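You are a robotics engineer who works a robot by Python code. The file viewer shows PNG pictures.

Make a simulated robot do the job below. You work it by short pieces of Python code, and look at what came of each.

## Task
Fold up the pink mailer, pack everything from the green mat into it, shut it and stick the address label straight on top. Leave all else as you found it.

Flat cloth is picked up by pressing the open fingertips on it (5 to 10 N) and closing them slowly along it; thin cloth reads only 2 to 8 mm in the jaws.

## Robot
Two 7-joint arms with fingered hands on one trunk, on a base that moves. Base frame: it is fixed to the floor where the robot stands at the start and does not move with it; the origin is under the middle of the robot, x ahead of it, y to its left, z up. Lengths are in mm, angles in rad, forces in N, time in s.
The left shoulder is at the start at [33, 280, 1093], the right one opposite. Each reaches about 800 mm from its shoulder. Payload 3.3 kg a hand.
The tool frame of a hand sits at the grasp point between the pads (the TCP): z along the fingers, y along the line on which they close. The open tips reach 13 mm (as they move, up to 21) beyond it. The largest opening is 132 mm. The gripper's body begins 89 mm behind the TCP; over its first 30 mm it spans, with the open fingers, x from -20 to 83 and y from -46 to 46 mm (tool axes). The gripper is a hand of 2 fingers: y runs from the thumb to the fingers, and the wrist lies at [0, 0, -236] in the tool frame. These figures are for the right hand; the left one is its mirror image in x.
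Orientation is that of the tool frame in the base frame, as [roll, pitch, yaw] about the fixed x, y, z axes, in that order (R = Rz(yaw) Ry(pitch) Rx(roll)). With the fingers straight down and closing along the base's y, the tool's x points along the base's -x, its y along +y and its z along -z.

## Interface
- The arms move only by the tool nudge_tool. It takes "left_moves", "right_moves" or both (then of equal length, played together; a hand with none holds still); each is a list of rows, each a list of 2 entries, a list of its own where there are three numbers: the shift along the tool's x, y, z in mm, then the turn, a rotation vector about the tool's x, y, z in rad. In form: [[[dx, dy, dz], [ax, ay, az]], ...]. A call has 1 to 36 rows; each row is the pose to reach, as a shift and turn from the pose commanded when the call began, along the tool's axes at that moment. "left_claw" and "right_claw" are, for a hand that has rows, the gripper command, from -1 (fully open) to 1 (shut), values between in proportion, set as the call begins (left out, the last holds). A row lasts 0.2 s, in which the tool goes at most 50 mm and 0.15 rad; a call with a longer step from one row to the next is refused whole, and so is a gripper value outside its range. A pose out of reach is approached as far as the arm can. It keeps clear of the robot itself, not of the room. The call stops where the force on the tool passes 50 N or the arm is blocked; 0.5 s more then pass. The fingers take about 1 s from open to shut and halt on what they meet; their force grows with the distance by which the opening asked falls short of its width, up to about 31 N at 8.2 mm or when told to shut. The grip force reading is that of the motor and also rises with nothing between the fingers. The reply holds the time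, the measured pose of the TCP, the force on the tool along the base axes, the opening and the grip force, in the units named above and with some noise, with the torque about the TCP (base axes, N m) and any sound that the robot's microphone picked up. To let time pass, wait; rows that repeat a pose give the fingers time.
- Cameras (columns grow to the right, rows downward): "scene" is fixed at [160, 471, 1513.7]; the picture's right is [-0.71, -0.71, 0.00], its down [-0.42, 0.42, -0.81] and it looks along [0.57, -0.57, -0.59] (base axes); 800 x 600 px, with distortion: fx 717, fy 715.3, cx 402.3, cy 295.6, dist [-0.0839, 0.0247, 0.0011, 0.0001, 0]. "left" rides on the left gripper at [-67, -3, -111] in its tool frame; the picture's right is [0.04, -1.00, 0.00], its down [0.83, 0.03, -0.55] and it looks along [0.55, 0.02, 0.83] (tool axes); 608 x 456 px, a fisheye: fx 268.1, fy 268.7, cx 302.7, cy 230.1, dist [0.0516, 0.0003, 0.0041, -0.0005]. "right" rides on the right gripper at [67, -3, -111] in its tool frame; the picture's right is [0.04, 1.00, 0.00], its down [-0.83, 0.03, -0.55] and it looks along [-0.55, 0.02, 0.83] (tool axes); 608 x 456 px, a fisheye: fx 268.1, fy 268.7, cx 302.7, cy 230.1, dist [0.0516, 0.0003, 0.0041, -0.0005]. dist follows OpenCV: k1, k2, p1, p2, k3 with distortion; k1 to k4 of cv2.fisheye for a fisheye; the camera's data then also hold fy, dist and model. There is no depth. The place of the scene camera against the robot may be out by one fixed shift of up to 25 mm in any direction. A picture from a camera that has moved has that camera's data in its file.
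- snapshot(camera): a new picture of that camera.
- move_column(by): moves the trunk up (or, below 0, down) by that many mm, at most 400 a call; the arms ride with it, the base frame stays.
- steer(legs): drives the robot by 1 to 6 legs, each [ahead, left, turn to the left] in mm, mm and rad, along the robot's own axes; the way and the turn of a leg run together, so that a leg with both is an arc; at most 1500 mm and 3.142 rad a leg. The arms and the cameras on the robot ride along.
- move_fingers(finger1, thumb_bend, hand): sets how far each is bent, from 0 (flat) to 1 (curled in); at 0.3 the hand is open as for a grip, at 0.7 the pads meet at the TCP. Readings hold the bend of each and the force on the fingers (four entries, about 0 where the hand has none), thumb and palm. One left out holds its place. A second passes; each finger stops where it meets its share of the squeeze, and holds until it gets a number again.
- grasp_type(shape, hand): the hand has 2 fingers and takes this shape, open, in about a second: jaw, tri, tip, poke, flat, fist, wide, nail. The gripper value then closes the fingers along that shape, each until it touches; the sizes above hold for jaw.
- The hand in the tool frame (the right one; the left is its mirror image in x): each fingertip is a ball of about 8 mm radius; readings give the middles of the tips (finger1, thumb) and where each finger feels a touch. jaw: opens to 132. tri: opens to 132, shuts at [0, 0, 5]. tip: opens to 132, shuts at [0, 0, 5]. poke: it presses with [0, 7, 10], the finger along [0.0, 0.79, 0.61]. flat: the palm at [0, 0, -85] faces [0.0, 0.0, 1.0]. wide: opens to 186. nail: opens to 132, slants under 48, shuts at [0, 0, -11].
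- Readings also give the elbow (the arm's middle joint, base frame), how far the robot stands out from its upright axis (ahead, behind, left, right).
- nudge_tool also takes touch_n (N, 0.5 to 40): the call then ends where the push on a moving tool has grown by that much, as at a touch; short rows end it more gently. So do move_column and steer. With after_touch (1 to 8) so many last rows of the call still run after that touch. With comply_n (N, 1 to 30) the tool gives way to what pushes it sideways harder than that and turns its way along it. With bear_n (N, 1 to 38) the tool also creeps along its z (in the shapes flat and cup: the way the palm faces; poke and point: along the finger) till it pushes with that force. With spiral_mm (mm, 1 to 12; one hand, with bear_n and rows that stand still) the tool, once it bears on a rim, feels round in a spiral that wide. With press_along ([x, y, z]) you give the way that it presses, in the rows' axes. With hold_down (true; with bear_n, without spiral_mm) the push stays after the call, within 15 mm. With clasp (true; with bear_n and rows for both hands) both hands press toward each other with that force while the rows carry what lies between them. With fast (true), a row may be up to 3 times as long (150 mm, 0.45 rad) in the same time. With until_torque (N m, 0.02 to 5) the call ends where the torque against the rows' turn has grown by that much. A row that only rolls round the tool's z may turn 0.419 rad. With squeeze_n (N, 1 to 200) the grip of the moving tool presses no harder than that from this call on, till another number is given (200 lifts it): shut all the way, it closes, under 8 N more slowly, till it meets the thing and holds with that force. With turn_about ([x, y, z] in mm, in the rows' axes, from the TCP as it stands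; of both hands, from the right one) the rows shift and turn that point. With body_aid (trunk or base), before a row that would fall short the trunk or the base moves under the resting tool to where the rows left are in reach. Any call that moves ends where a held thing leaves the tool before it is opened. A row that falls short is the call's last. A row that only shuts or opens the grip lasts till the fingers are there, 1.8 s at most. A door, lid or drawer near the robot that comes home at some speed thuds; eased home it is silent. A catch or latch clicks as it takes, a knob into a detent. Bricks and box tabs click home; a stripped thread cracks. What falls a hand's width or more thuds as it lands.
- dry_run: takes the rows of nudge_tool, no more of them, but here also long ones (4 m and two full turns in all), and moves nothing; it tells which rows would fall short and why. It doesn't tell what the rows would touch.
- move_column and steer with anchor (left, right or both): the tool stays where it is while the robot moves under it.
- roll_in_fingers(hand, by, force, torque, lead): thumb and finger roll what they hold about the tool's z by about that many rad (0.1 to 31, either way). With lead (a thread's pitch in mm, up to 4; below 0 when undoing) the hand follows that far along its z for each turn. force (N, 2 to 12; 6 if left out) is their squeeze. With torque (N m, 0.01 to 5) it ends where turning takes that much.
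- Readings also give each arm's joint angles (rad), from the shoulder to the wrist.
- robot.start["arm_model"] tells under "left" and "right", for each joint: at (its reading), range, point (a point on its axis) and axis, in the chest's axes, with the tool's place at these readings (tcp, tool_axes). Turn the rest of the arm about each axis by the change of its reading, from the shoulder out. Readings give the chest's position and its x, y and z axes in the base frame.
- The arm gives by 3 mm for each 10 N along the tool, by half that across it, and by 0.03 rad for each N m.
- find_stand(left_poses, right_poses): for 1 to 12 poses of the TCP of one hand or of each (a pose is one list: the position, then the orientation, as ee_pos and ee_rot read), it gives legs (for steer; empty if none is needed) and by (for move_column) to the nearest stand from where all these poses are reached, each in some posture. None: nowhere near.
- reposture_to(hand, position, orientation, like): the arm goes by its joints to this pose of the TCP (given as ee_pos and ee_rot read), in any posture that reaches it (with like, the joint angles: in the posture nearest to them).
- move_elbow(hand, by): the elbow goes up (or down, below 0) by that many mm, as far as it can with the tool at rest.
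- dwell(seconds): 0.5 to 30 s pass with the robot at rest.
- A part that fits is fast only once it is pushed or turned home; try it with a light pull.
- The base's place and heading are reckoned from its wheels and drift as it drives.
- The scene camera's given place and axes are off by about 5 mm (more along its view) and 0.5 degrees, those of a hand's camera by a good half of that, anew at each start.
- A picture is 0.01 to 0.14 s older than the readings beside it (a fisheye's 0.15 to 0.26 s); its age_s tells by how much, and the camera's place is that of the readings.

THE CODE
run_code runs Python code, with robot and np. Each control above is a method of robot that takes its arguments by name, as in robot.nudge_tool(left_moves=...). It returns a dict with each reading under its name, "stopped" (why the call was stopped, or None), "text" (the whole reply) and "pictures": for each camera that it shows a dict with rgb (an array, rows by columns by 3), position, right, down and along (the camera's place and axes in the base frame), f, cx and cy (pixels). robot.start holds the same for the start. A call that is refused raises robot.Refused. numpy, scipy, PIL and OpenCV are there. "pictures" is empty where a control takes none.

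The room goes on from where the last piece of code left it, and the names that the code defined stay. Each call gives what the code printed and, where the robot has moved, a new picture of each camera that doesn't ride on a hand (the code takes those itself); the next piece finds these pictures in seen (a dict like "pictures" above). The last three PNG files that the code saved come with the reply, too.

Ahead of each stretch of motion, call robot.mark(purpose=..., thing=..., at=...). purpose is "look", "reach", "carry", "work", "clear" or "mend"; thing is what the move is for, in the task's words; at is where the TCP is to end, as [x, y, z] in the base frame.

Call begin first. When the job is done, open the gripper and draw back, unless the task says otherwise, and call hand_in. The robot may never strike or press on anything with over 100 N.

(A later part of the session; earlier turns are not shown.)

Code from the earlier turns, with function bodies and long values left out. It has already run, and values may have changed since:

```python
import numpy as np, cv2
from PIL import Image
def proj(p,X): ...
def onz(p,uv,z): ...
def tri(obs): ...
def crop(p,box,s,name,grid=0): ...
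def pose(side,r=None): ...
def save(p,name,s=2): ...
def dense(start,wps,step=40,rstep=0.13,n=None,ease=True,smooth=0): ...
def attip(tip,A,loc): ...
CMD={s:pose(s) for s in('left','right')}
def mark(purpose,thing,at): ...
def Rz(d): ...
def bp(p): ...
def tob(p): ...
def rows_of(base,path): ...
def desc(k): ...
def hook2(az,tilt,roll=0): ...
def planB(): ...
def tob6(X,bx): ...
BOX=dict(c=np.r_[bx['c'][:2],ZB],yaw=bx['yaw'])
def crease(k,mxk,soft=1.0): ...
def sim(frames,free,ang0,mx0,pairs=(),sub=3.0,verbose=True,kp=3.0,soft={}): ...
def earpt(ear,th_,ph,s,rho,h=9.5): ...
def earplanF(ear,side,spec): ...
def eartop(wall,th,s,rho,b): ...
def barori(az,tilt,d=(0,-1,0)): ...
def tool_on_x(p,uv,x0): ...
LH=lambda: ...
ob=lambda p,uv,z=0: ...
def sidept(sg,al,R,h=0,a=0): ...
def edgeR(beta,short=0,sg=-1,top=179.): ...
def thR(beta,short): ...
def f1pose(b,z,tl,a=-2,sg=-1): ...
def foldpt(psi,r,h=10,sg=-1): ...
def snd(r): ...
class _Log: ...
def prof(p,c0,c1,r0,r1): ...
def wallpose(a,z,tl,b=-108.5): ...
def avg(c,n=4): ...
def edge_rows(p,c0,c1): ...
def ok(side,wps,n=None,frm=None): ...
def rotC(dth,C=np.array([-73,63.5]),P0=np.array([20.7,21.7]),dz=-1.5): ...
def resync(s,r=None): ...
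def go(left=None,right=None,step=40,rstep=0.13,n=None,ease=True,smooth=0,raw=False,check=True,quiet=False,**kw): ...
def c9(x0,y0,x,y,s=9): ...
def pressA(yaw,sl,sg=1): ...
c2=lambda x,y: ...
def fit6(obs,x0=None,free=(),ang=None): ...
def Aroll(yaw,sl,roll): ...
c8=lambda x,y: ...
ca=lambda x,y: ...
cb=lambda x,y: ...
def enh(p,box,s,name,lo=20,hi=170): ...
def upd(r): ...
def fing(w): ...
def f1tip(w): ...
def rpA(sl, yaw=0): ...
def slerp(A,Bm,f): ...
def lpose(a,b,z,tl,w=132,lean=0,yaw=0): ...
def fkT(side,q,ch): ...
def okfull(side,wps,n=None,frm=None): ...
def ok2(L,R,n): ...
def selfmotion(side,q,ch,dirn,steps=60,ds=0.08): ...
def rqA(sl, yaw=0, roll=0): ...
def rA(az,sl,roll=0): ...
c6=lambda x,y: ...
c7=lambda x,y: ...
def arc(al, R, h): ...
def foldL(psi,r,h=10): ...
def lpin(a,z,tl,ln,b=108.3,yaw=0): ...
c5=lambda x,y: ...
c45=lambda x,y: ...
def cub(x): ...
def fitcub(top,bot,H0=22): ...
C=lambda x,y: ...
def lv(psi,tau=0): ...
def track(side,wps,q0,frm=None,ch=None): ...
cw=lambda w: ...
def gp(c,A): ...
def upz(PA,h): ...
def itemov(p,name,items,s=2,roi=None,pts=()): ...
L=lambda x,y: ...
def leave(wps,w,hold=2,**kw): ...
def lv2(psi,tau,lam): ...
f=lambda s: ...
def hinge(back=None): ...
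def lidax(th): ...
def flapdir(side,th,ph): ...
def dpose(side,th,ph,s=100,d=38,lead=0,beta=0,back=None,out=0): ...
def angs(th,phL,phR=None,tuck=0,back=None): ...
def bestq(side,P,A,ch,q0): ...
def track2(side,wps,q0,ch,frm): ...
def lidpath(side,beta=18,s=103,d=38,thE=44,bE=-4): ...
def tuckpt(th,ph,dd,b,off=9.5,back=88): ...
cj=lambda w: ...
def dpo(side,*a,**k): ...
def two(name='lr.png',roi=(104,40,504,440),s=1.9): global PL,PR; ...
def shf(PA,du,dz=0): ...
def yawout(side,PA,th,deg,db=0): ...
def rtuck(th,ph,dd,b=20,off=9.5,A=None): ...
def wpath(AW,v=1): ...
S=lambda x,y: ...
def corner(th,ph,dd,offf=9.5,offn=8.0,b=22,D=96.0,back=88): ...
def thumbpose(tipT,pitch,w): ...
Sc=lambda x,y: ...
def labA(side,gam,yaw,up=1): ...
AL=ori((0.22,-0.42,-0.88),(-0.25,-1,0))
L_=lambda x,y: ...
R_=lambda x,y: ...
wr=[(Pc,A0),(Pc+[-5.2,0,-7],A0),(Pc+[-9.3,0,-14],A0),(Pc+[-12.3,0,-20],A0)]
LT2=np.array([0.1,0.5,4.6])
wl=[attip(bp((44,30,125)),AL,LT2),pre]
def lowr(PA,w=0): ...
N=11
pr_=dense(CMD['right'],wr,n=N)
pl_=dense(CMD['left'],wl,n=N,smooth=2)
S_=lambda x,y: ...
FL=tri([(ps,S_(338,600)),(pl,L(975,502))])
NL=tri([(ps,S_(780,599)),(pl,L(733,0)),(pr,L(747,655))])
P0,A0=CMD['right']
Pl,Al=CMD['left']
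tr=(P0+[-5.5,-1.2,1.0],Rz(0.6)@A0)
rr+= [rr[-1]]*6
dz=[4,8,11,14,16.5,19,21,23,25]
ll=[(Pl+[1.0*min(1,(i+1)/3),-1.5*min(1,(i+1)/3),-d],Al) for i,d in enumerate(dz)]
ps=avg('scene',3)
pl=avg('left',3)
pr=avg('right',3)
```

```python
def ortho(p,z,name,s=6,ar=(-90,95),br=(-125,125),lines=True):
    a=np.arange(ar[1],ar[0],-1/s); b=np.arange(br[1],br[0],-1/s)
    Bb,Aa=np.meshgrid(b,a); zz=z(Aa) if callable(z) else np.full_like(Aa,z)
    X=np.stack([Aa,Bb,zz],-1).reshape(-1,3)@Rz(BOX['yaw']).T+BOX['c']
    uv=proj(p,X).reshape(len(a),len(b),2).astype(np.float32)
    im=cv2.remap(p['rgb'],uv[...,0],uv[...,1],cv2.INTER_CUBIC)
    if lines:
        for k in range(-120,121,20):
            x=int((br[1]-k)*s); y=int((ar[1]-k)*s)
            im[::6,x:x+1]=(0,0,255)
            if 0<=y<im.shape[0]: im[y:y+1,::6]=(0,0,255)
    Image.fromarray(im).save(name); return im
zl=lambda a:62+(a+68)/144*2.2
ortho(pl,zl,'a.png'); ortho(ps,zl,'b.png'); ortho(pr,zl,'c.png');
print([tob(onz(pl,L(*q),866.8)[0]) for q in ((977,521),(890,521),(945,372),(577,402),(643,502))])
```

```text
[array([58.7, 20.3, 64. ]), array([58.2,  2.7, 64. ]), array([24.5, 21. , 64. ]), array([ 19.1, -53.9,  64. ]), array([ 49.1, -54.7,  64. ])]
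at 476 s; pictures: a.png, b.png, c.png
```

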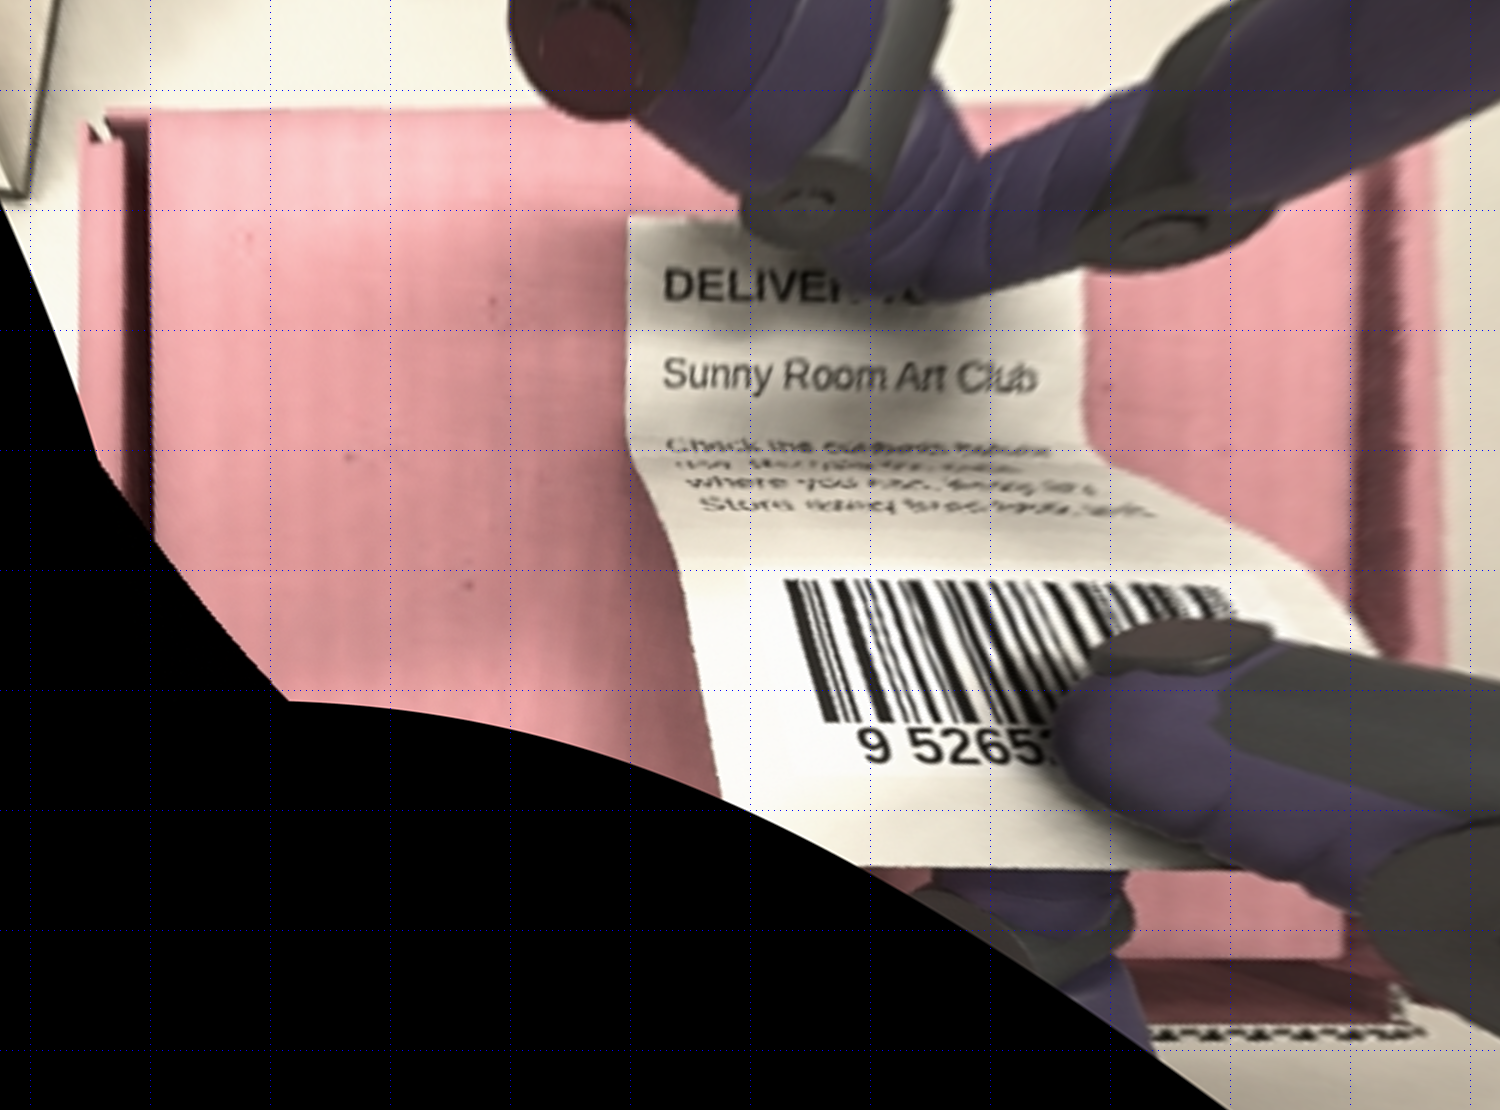

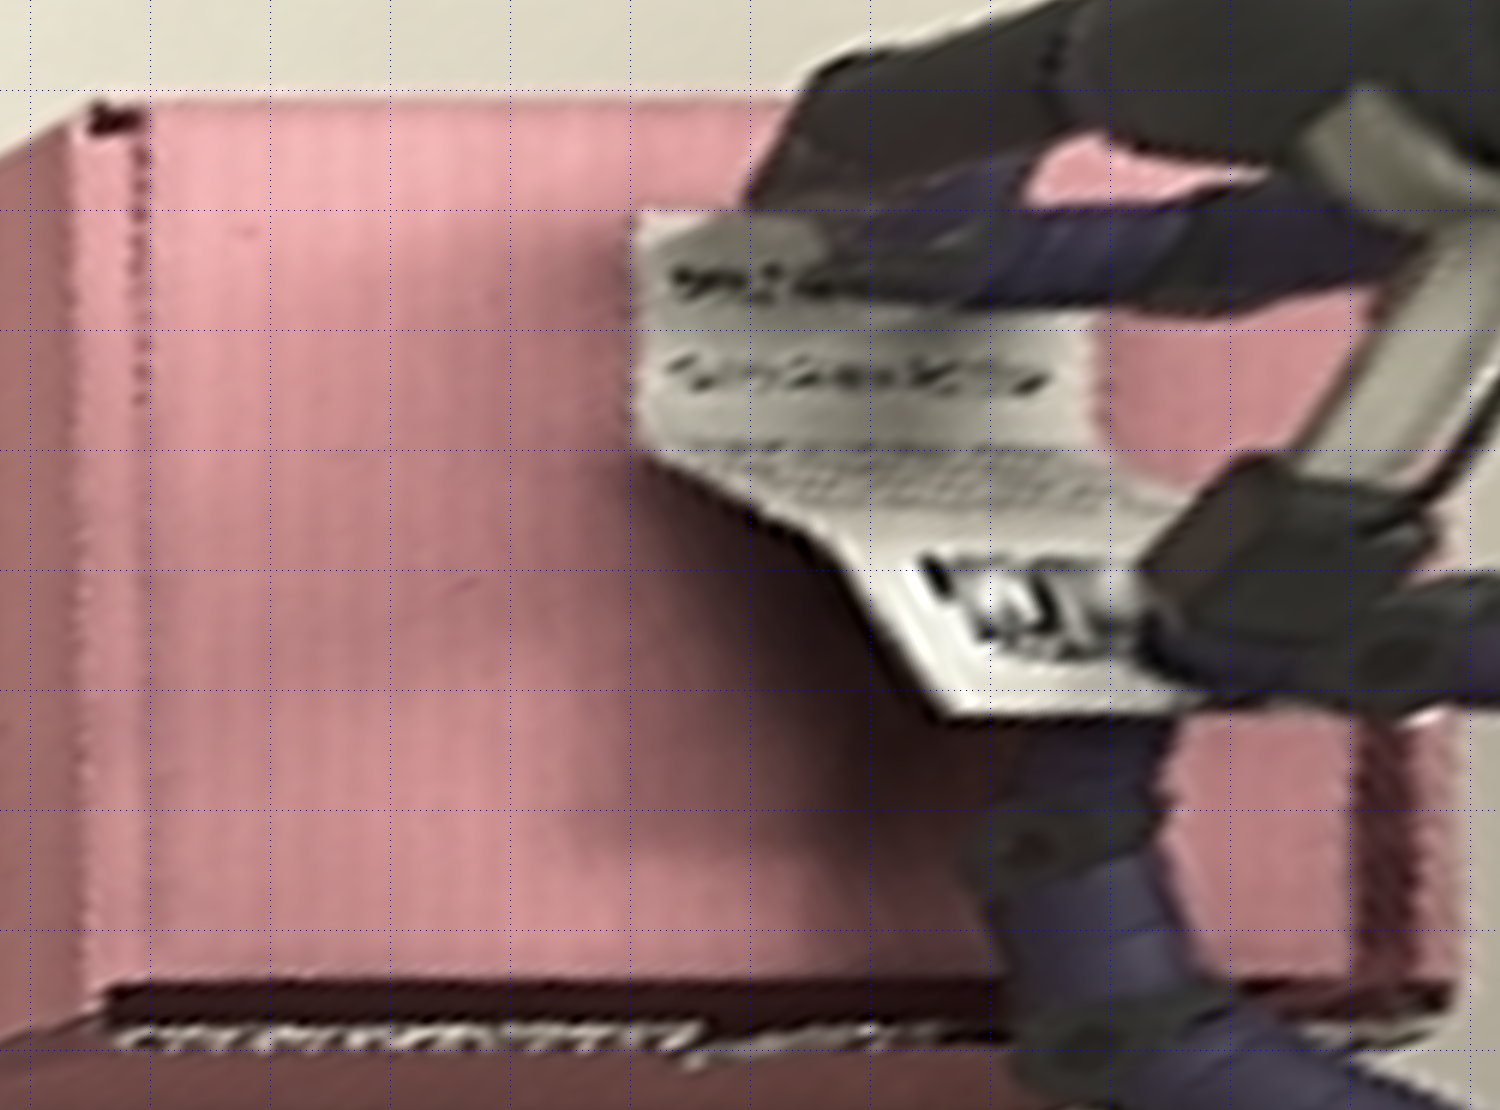

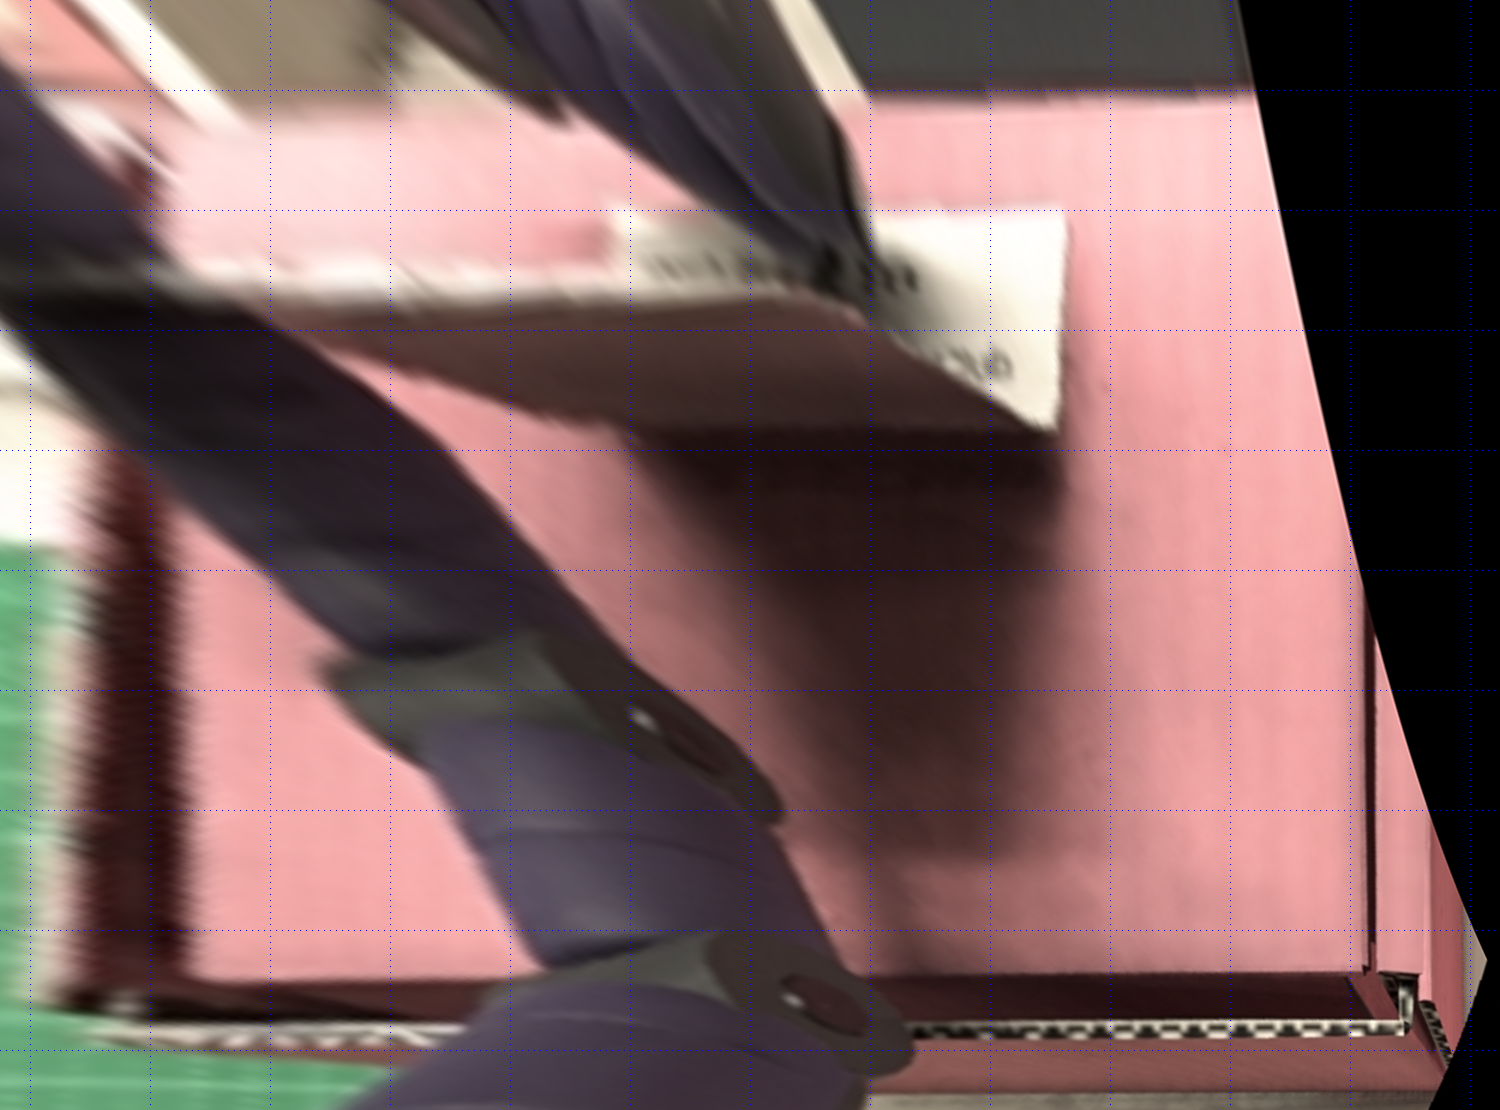

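```python
resync('right'); resync('left')
P0,A0=CMD['right']; Pl,Al=CMD['left']
d=-A0[:,2]
rr=[(P0+[0,0,1.0],A0),(P0+[0,0,1.5],A0)]+[(P0+[0,0,1.5]+d*k,A0) for k in (4,10,18,28,38)]
ll=[(Pl+[0,0,-k],Al) for k in (1.0,2.0,2.4,2.4,2.4,2.4,2.4)]
print([lowr(x,14)['f1'] for x in rr])
mark('clear','address label',rr[-1][0])
r=go(right=rr,left=ll,raw=True,right_claw=cj(14),squeeze_n=200)
ps=avg('scene',3); pl=avg('left',3); pr=avg('right',3)
crop(ps,(380,200,580,380),7,'s.png'); save(pl,'l.png',2.5); save(pr,'r.png',2.5)
for s in('left','right'): print(tob(pose(s)[0]))
```

```text
[5.5, 6.0, 7.9, 10.5, 14.0, 18.3, 23.8]
NOTE ['stops so far: 1, the hardest at 54 N']
t 477.7 stopped: None {}
left P [ 669.8 -477.2  881.8] z [0.22, -0.42, -0.88] y [-0.34, -0.88, 0.33] F [-1.3 -0.1  2. ] w 0.0 gf 31.3 ff [0.1, 0.1, 0.0, 0.0, 0.1, 0.0]
    q [1.504, -0.007, -1.967, 1.087, -0.689, 0.072, 0.878] elbow [ 485.2 -197.1 1226.7] tips [[-0.2, 7.6, 5.6], [-0.1, -1.9, 3.4]]
right P [ 557.3 -496.3  922.2] z [0.83, 0.43, -0.35] y [-0.39, 0.0, -0.92] F [-0.1 -0.9 -0.8] w 13.6 gf 0.1 ff [0.7, 0.1, 0.0, 0.0, 0.0, 0.0]
    q [0.717, 0.417, -2.014, 2.032, 1.304, -0.794, -2.63] elbow [ 360.8 -824.2 1042.6] tips [[0.3, 14.6, 5.2], [0.5, -15.0, 5.2]]
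[ 46.6 -17.1  79. ]
[-66.1 -35.2 119.4]
at 478 s; pictures: scene, s.png, l.png, r.png
```

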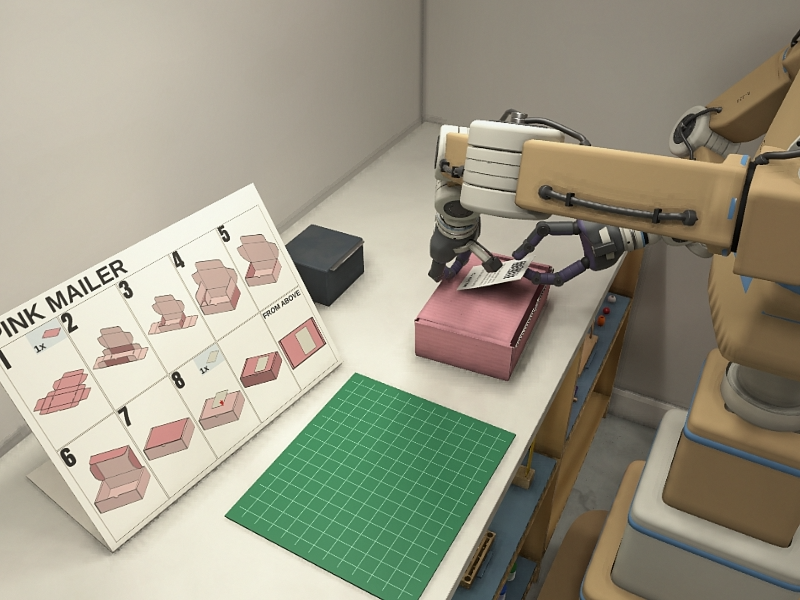

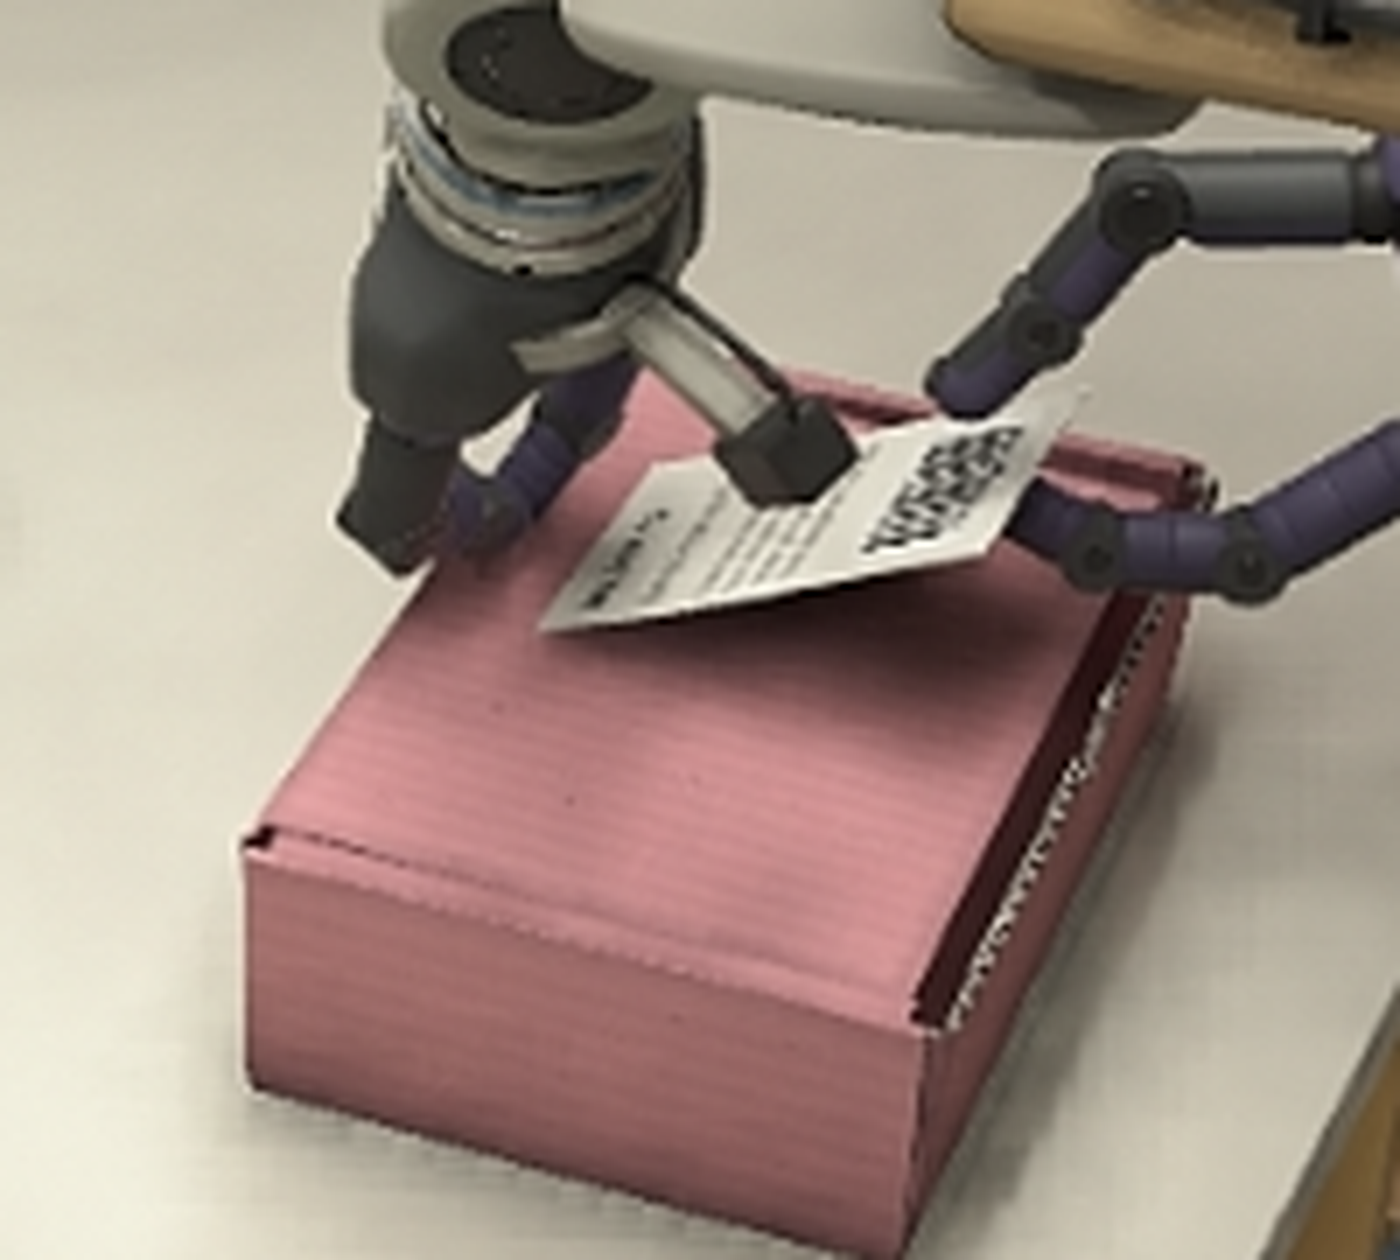

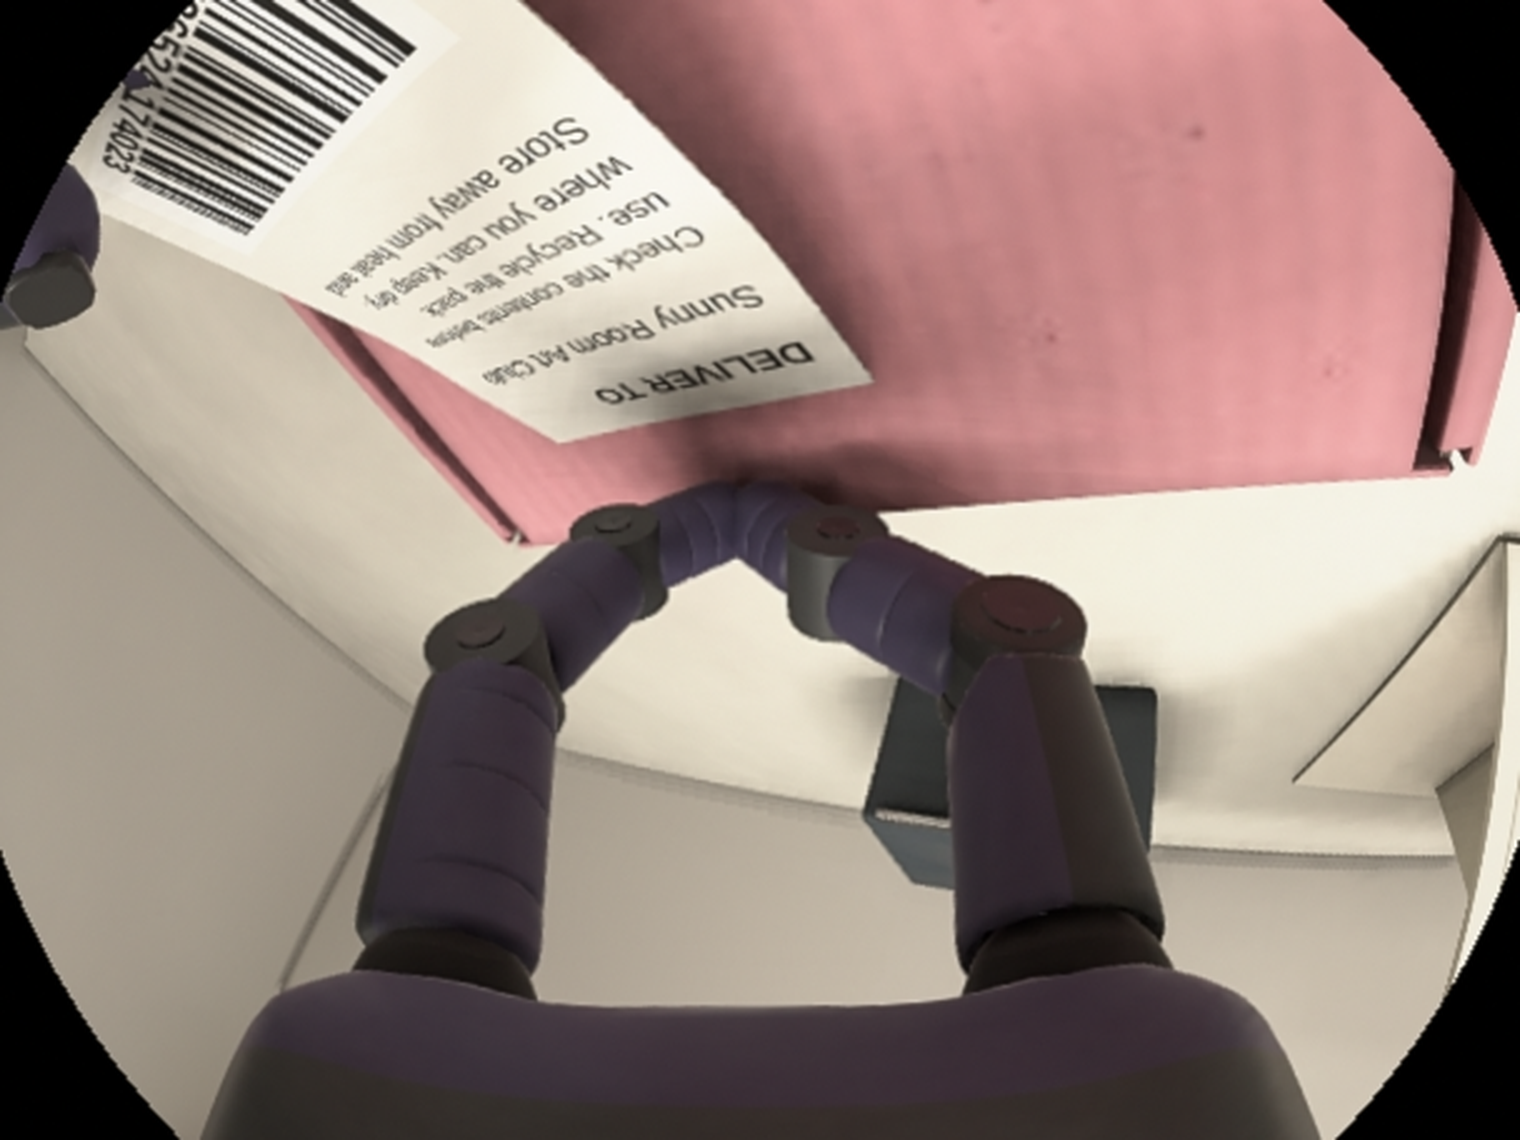

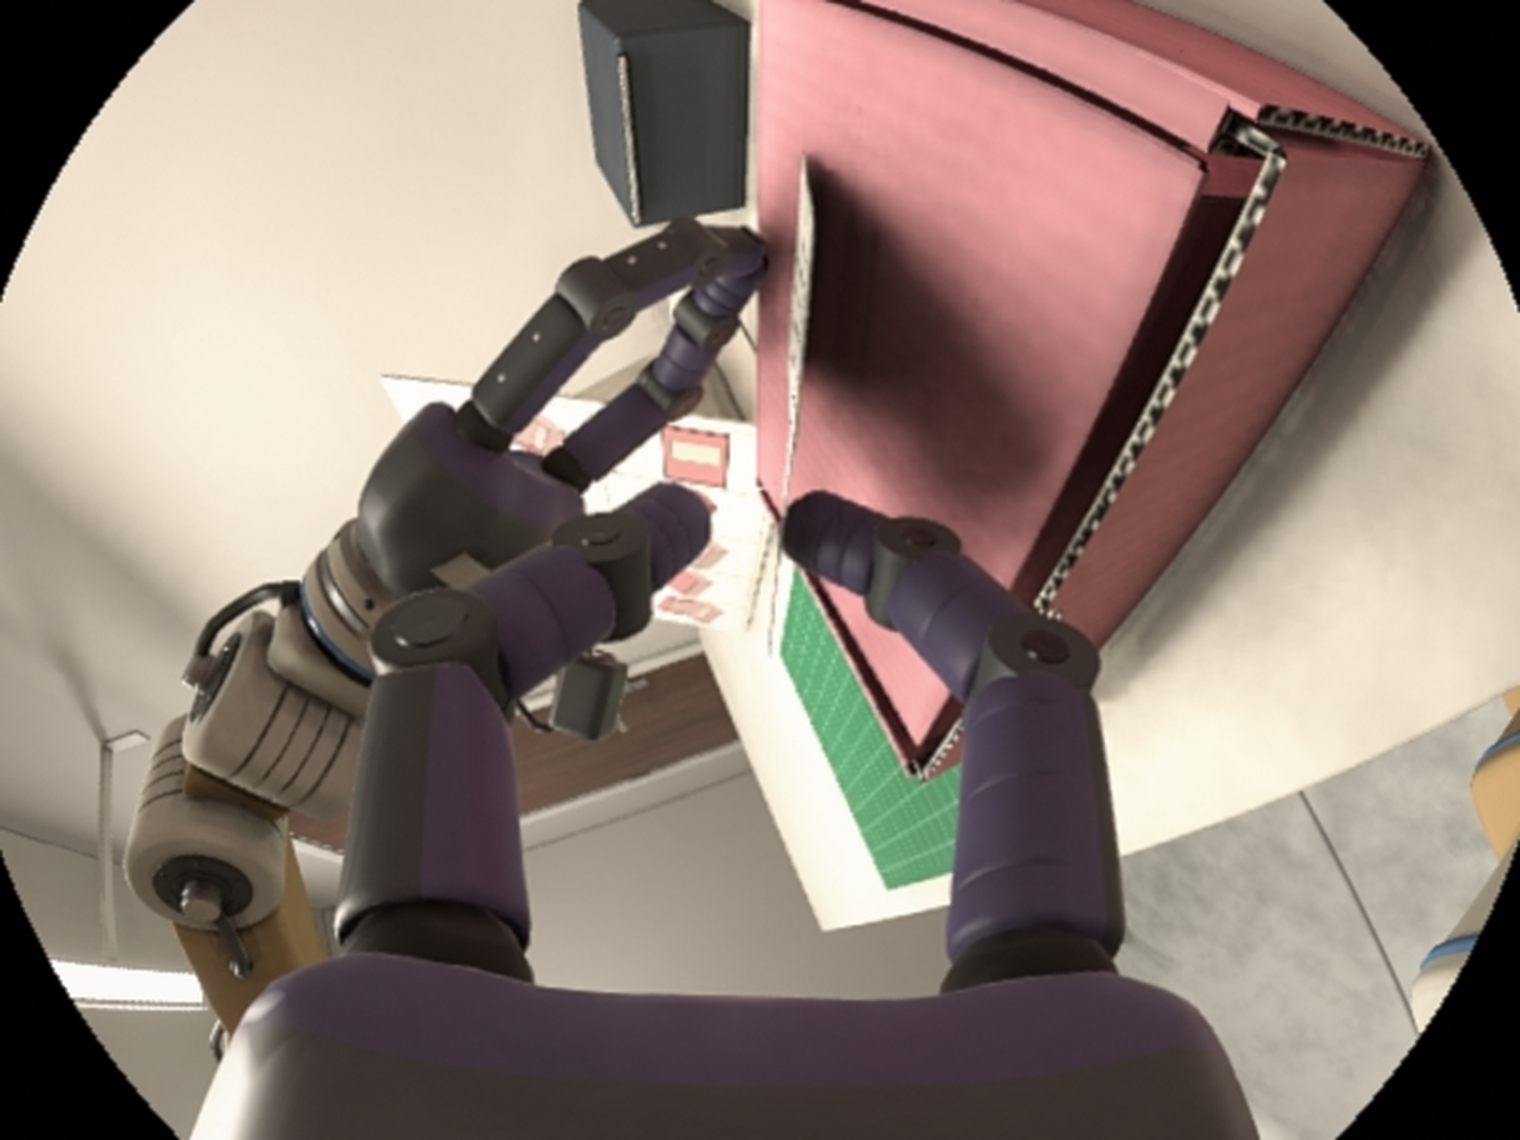

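```python
ortho(pl,zl,'a.png',ar=(-125,85),br=(-135,125),s=5.5); ortho(ps,zl,'b.png',ar=(-125,85),br=(-135,125),s=5.5); ortho(pr,zl,'c.png',ar=(-125,85),br=(-135,125),s=5.5);
print(r['text'])
```

```text
time: 477.7
left_ee_pos: [781.0, -257.8, 881.8]
left_ee_rot: [2.78, -0.341, 0.055]
left_ft_force: [-1.2, -0.5, 2.0]
left_torque: [-0.02, 0.03, 0.04]
left_grip_width: 0.0
left_grip_force: 31.3
left_shape: wide
left_bend: [0.71, 0.7]
left_finger forces: [0.1, 0.1, 0.0, 0.0, 0.1, 0.0]
left_fingertips: [[-0.2, 7.6, 5.6], [-0.1, -1.9, 3.4]]
left_joint angles: [1.504, -0.007, -1.967, 1.087, -0.689, 0.072, 0.878]
left_elbow: [521.8, -44.8, 1226.7]
right_ee_pos: [679.1, -309.3, 922.2]
right_ee_rot: [-1.936, 0.173, -0.859]
right_ft_force: [0.2, -0.9, -0.8]
right_torque: [0.01, -0.01, -0.01]
right_grip_width: 13.6
right_grip_force: 0.1
right_shape: jaw
right_bend: [0.67, 0.66]
right_finger forces: [0.7, 0.1, 0.0, 0.0, 0.0, 0.0]
right_fingertips: [[0.3, 14.6, 5.2], [0.5, -15.0, 5.2]]
right_touch: [[-0.3, 6.9, 4.6], -]
right_joint angles: [0.717, 0.417, -2.014, 2.032, 1.304, -0.794, -2.63]
right_elbow: [588.4, -680.6, 1042.6]
left joints allow a turn about the tool's z of: [4.363, -3.491]
right joints allow a turn about the tool's z of: [5.934, -0.349]
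trunk travel left (down, up): [-541.0, 220.0]
robot x, y, heading: [299.0, -376.5, 0.294]
stands out: [518.0, 301.0, 340.0, 441.0]
chest position: [302.4, -376.2, 1258.7]
chest axes: [[0.9578, 0.2871, -0.0152], [-0.2871, 0.9579, 0.0007], [0.0147, 0.0037, 0.9999]]
stops so far: 1, the hardest at 54 N
at 478 s; pictures: a.png, b.png, c.png
```

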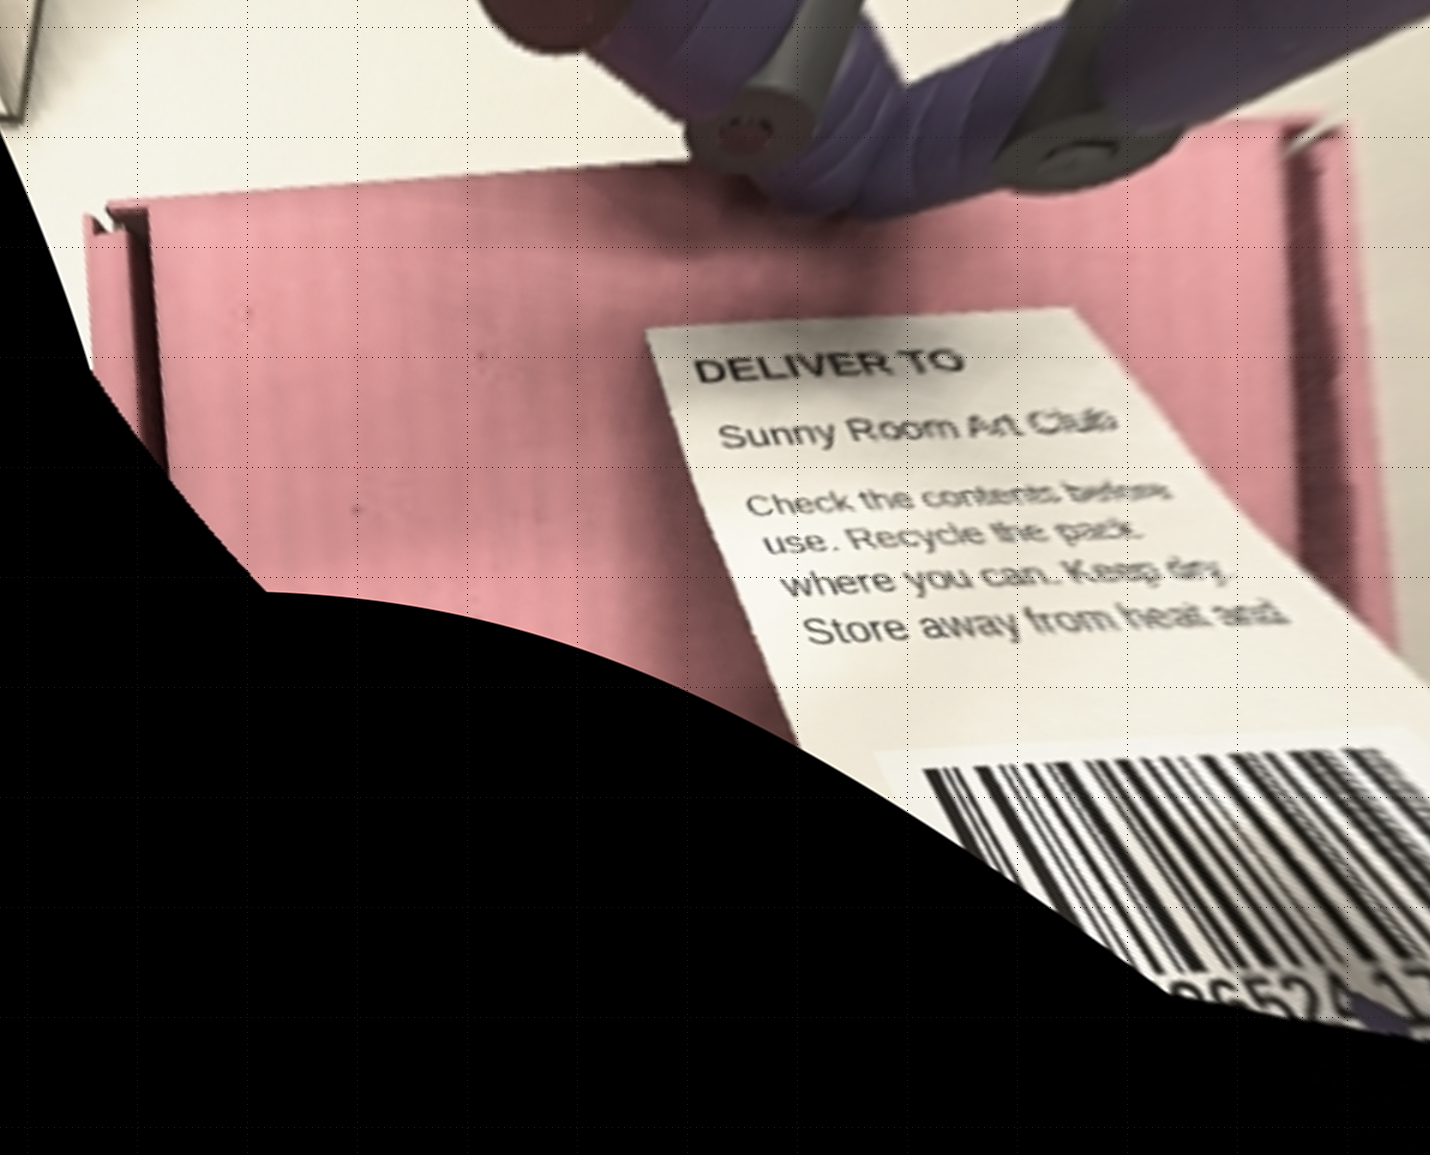

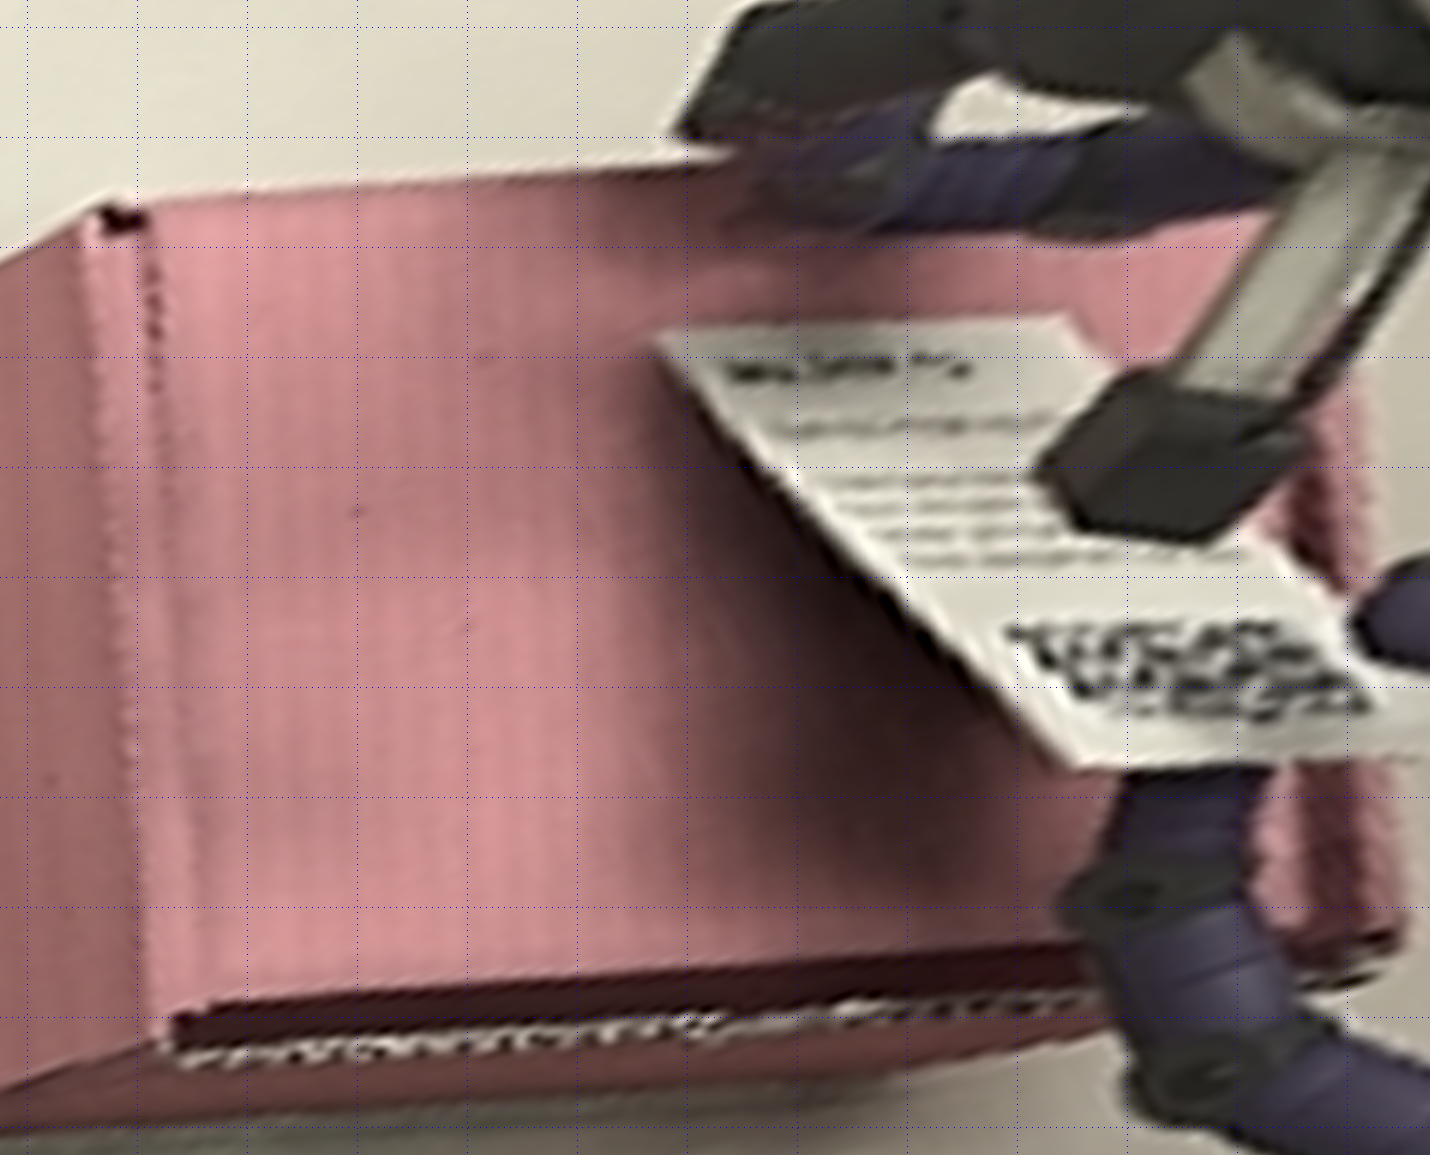

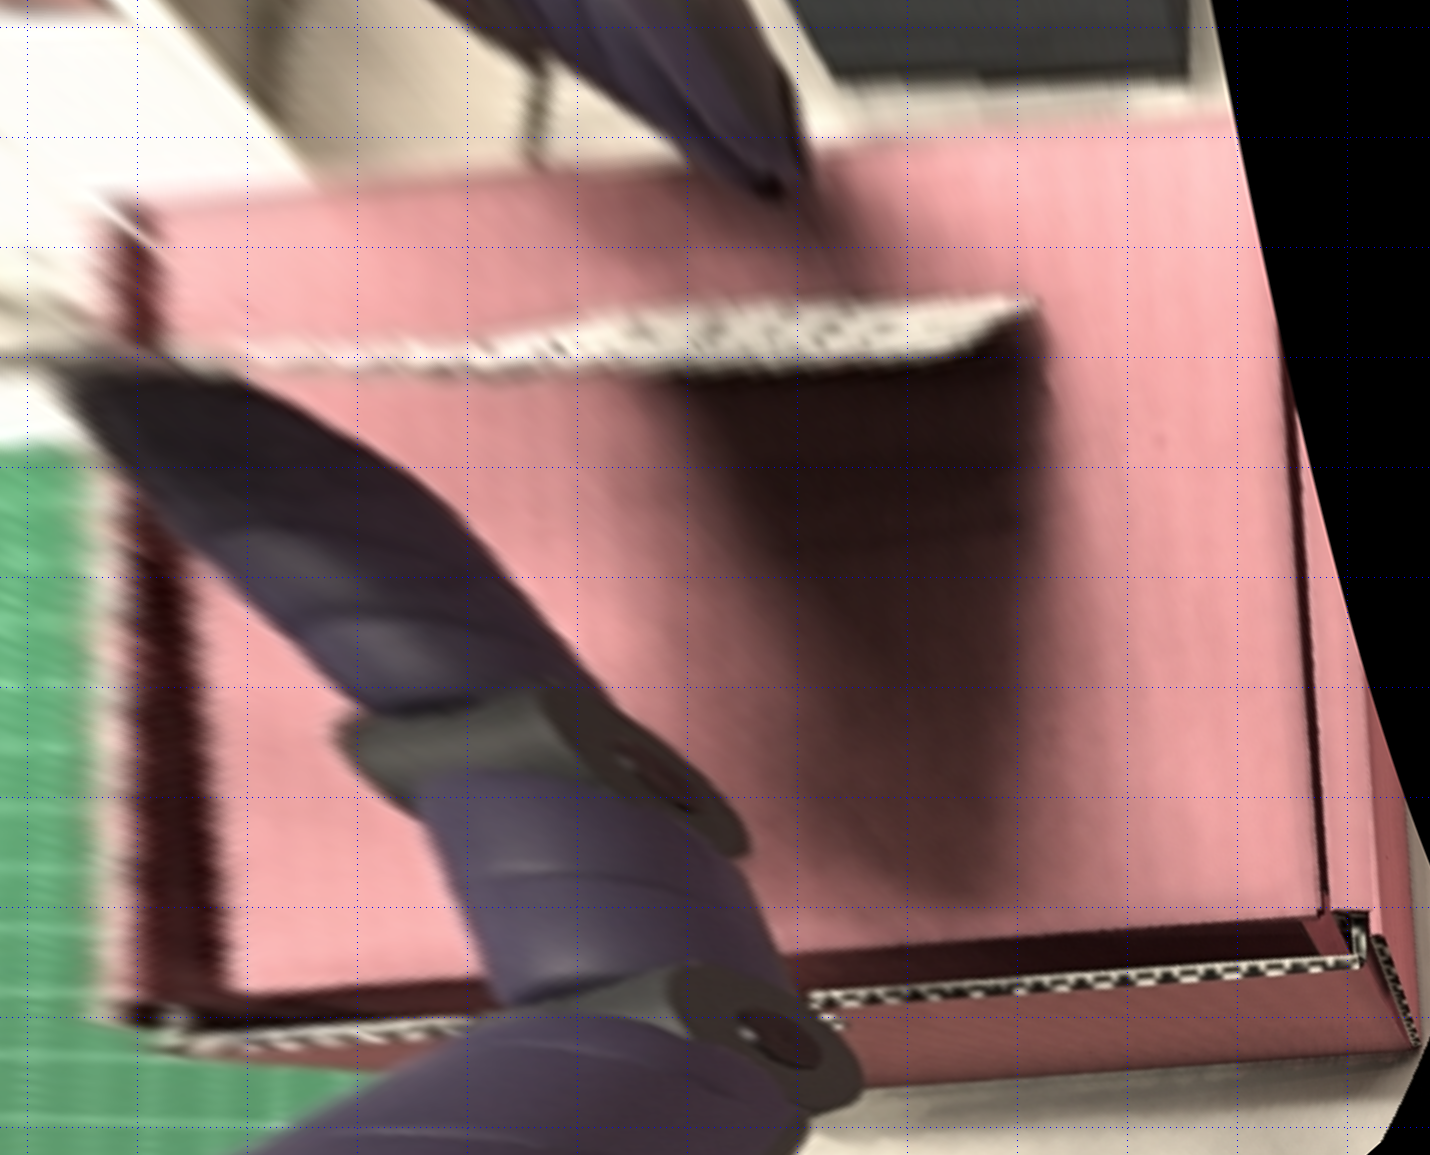

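```python
BOX0=dict(BOX)
BOX['c']=bp((-21.4,-7.7,0)); BOX['yaw']=BOX0['yaw']+4.15
print(BOX)
resync('right'); resync('left')
P0,A0=CMD['right']; Pl,Al=CMD['left']
A1=Rz(1.8)@A0
hov=(bp((-23.5,-19,132)),A1)
rr=[(P0+[0,0,1],A0),(P0+[0,0,2],A0)]+dense((P0+[0,0,2],A0),[(P0+[5,1,11],Rz(.4)@A0),hov],n=5)
pre=attip(bp((43,-18,103)),AL,LT2)
ll=dense(CMD['left'],[(Pl+[-2,0,22],Al),pre],n=7,smooth=1)
for a,b in zip(rr,ll): print(tob(a[0]),tob(b[0]+b[1]@LT2))
# reach of what follows
plc=(bp((-35,-19,103.6)),A1)
fol=[hov,plc,(plc[0]+Rz(BOX['yaw'])@[-30,0,2],A1),(plc[0]+[-50,-50,50],A1)]
print(robot.dry_run(right_moves=rows_of(CMD['right'],fol))['text'])
fl=[pre]+[attip(bp((a,b,74)),AL,LT2) for a,b in ((45,-18),(0,-18),(-48,-18),(-48,10),(-48,-45),(50,-45))]
print(robot.dry_run(left_moves=rows_of(CMD['left'],fl))['text'])
```

```text
{'c': array([ 601.8, -468.4,  802.8]), 'yaw': np.float64(4.6371600568599565)}
[-46.6 -24.2 120.4] [ 67.7 -16.9  79.4]
[-46.6 -24.2 121.4] [ 67.1 -16.8  86.1]
[-44.8 -24.  124.6] [ 65.3 -16.8  92.8]
[-41.  -23.5 130.4] [ 60.9 -17.   97.3]
[-34.  -21.7 131.1] [ 54.1 -17.4  99.9]
[-27.  -19.9 131.7] [ 47.6 -17.7 101.7]
[-23.5 -19.  132. ] [ 43. -18. 103.]
every row is in reach
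right fingertips at the last pose, as now bent (base frame): [[651.0, -360.0, 940.0], [662.0, -356.0, 966.0]]
every row is in reach
left fingertips at the last pose, as now bent (base frame): [[776.0, -298.0, 878.0], [776.0, -289.0, 876.0]]
at 478 s; pictures: scene
```

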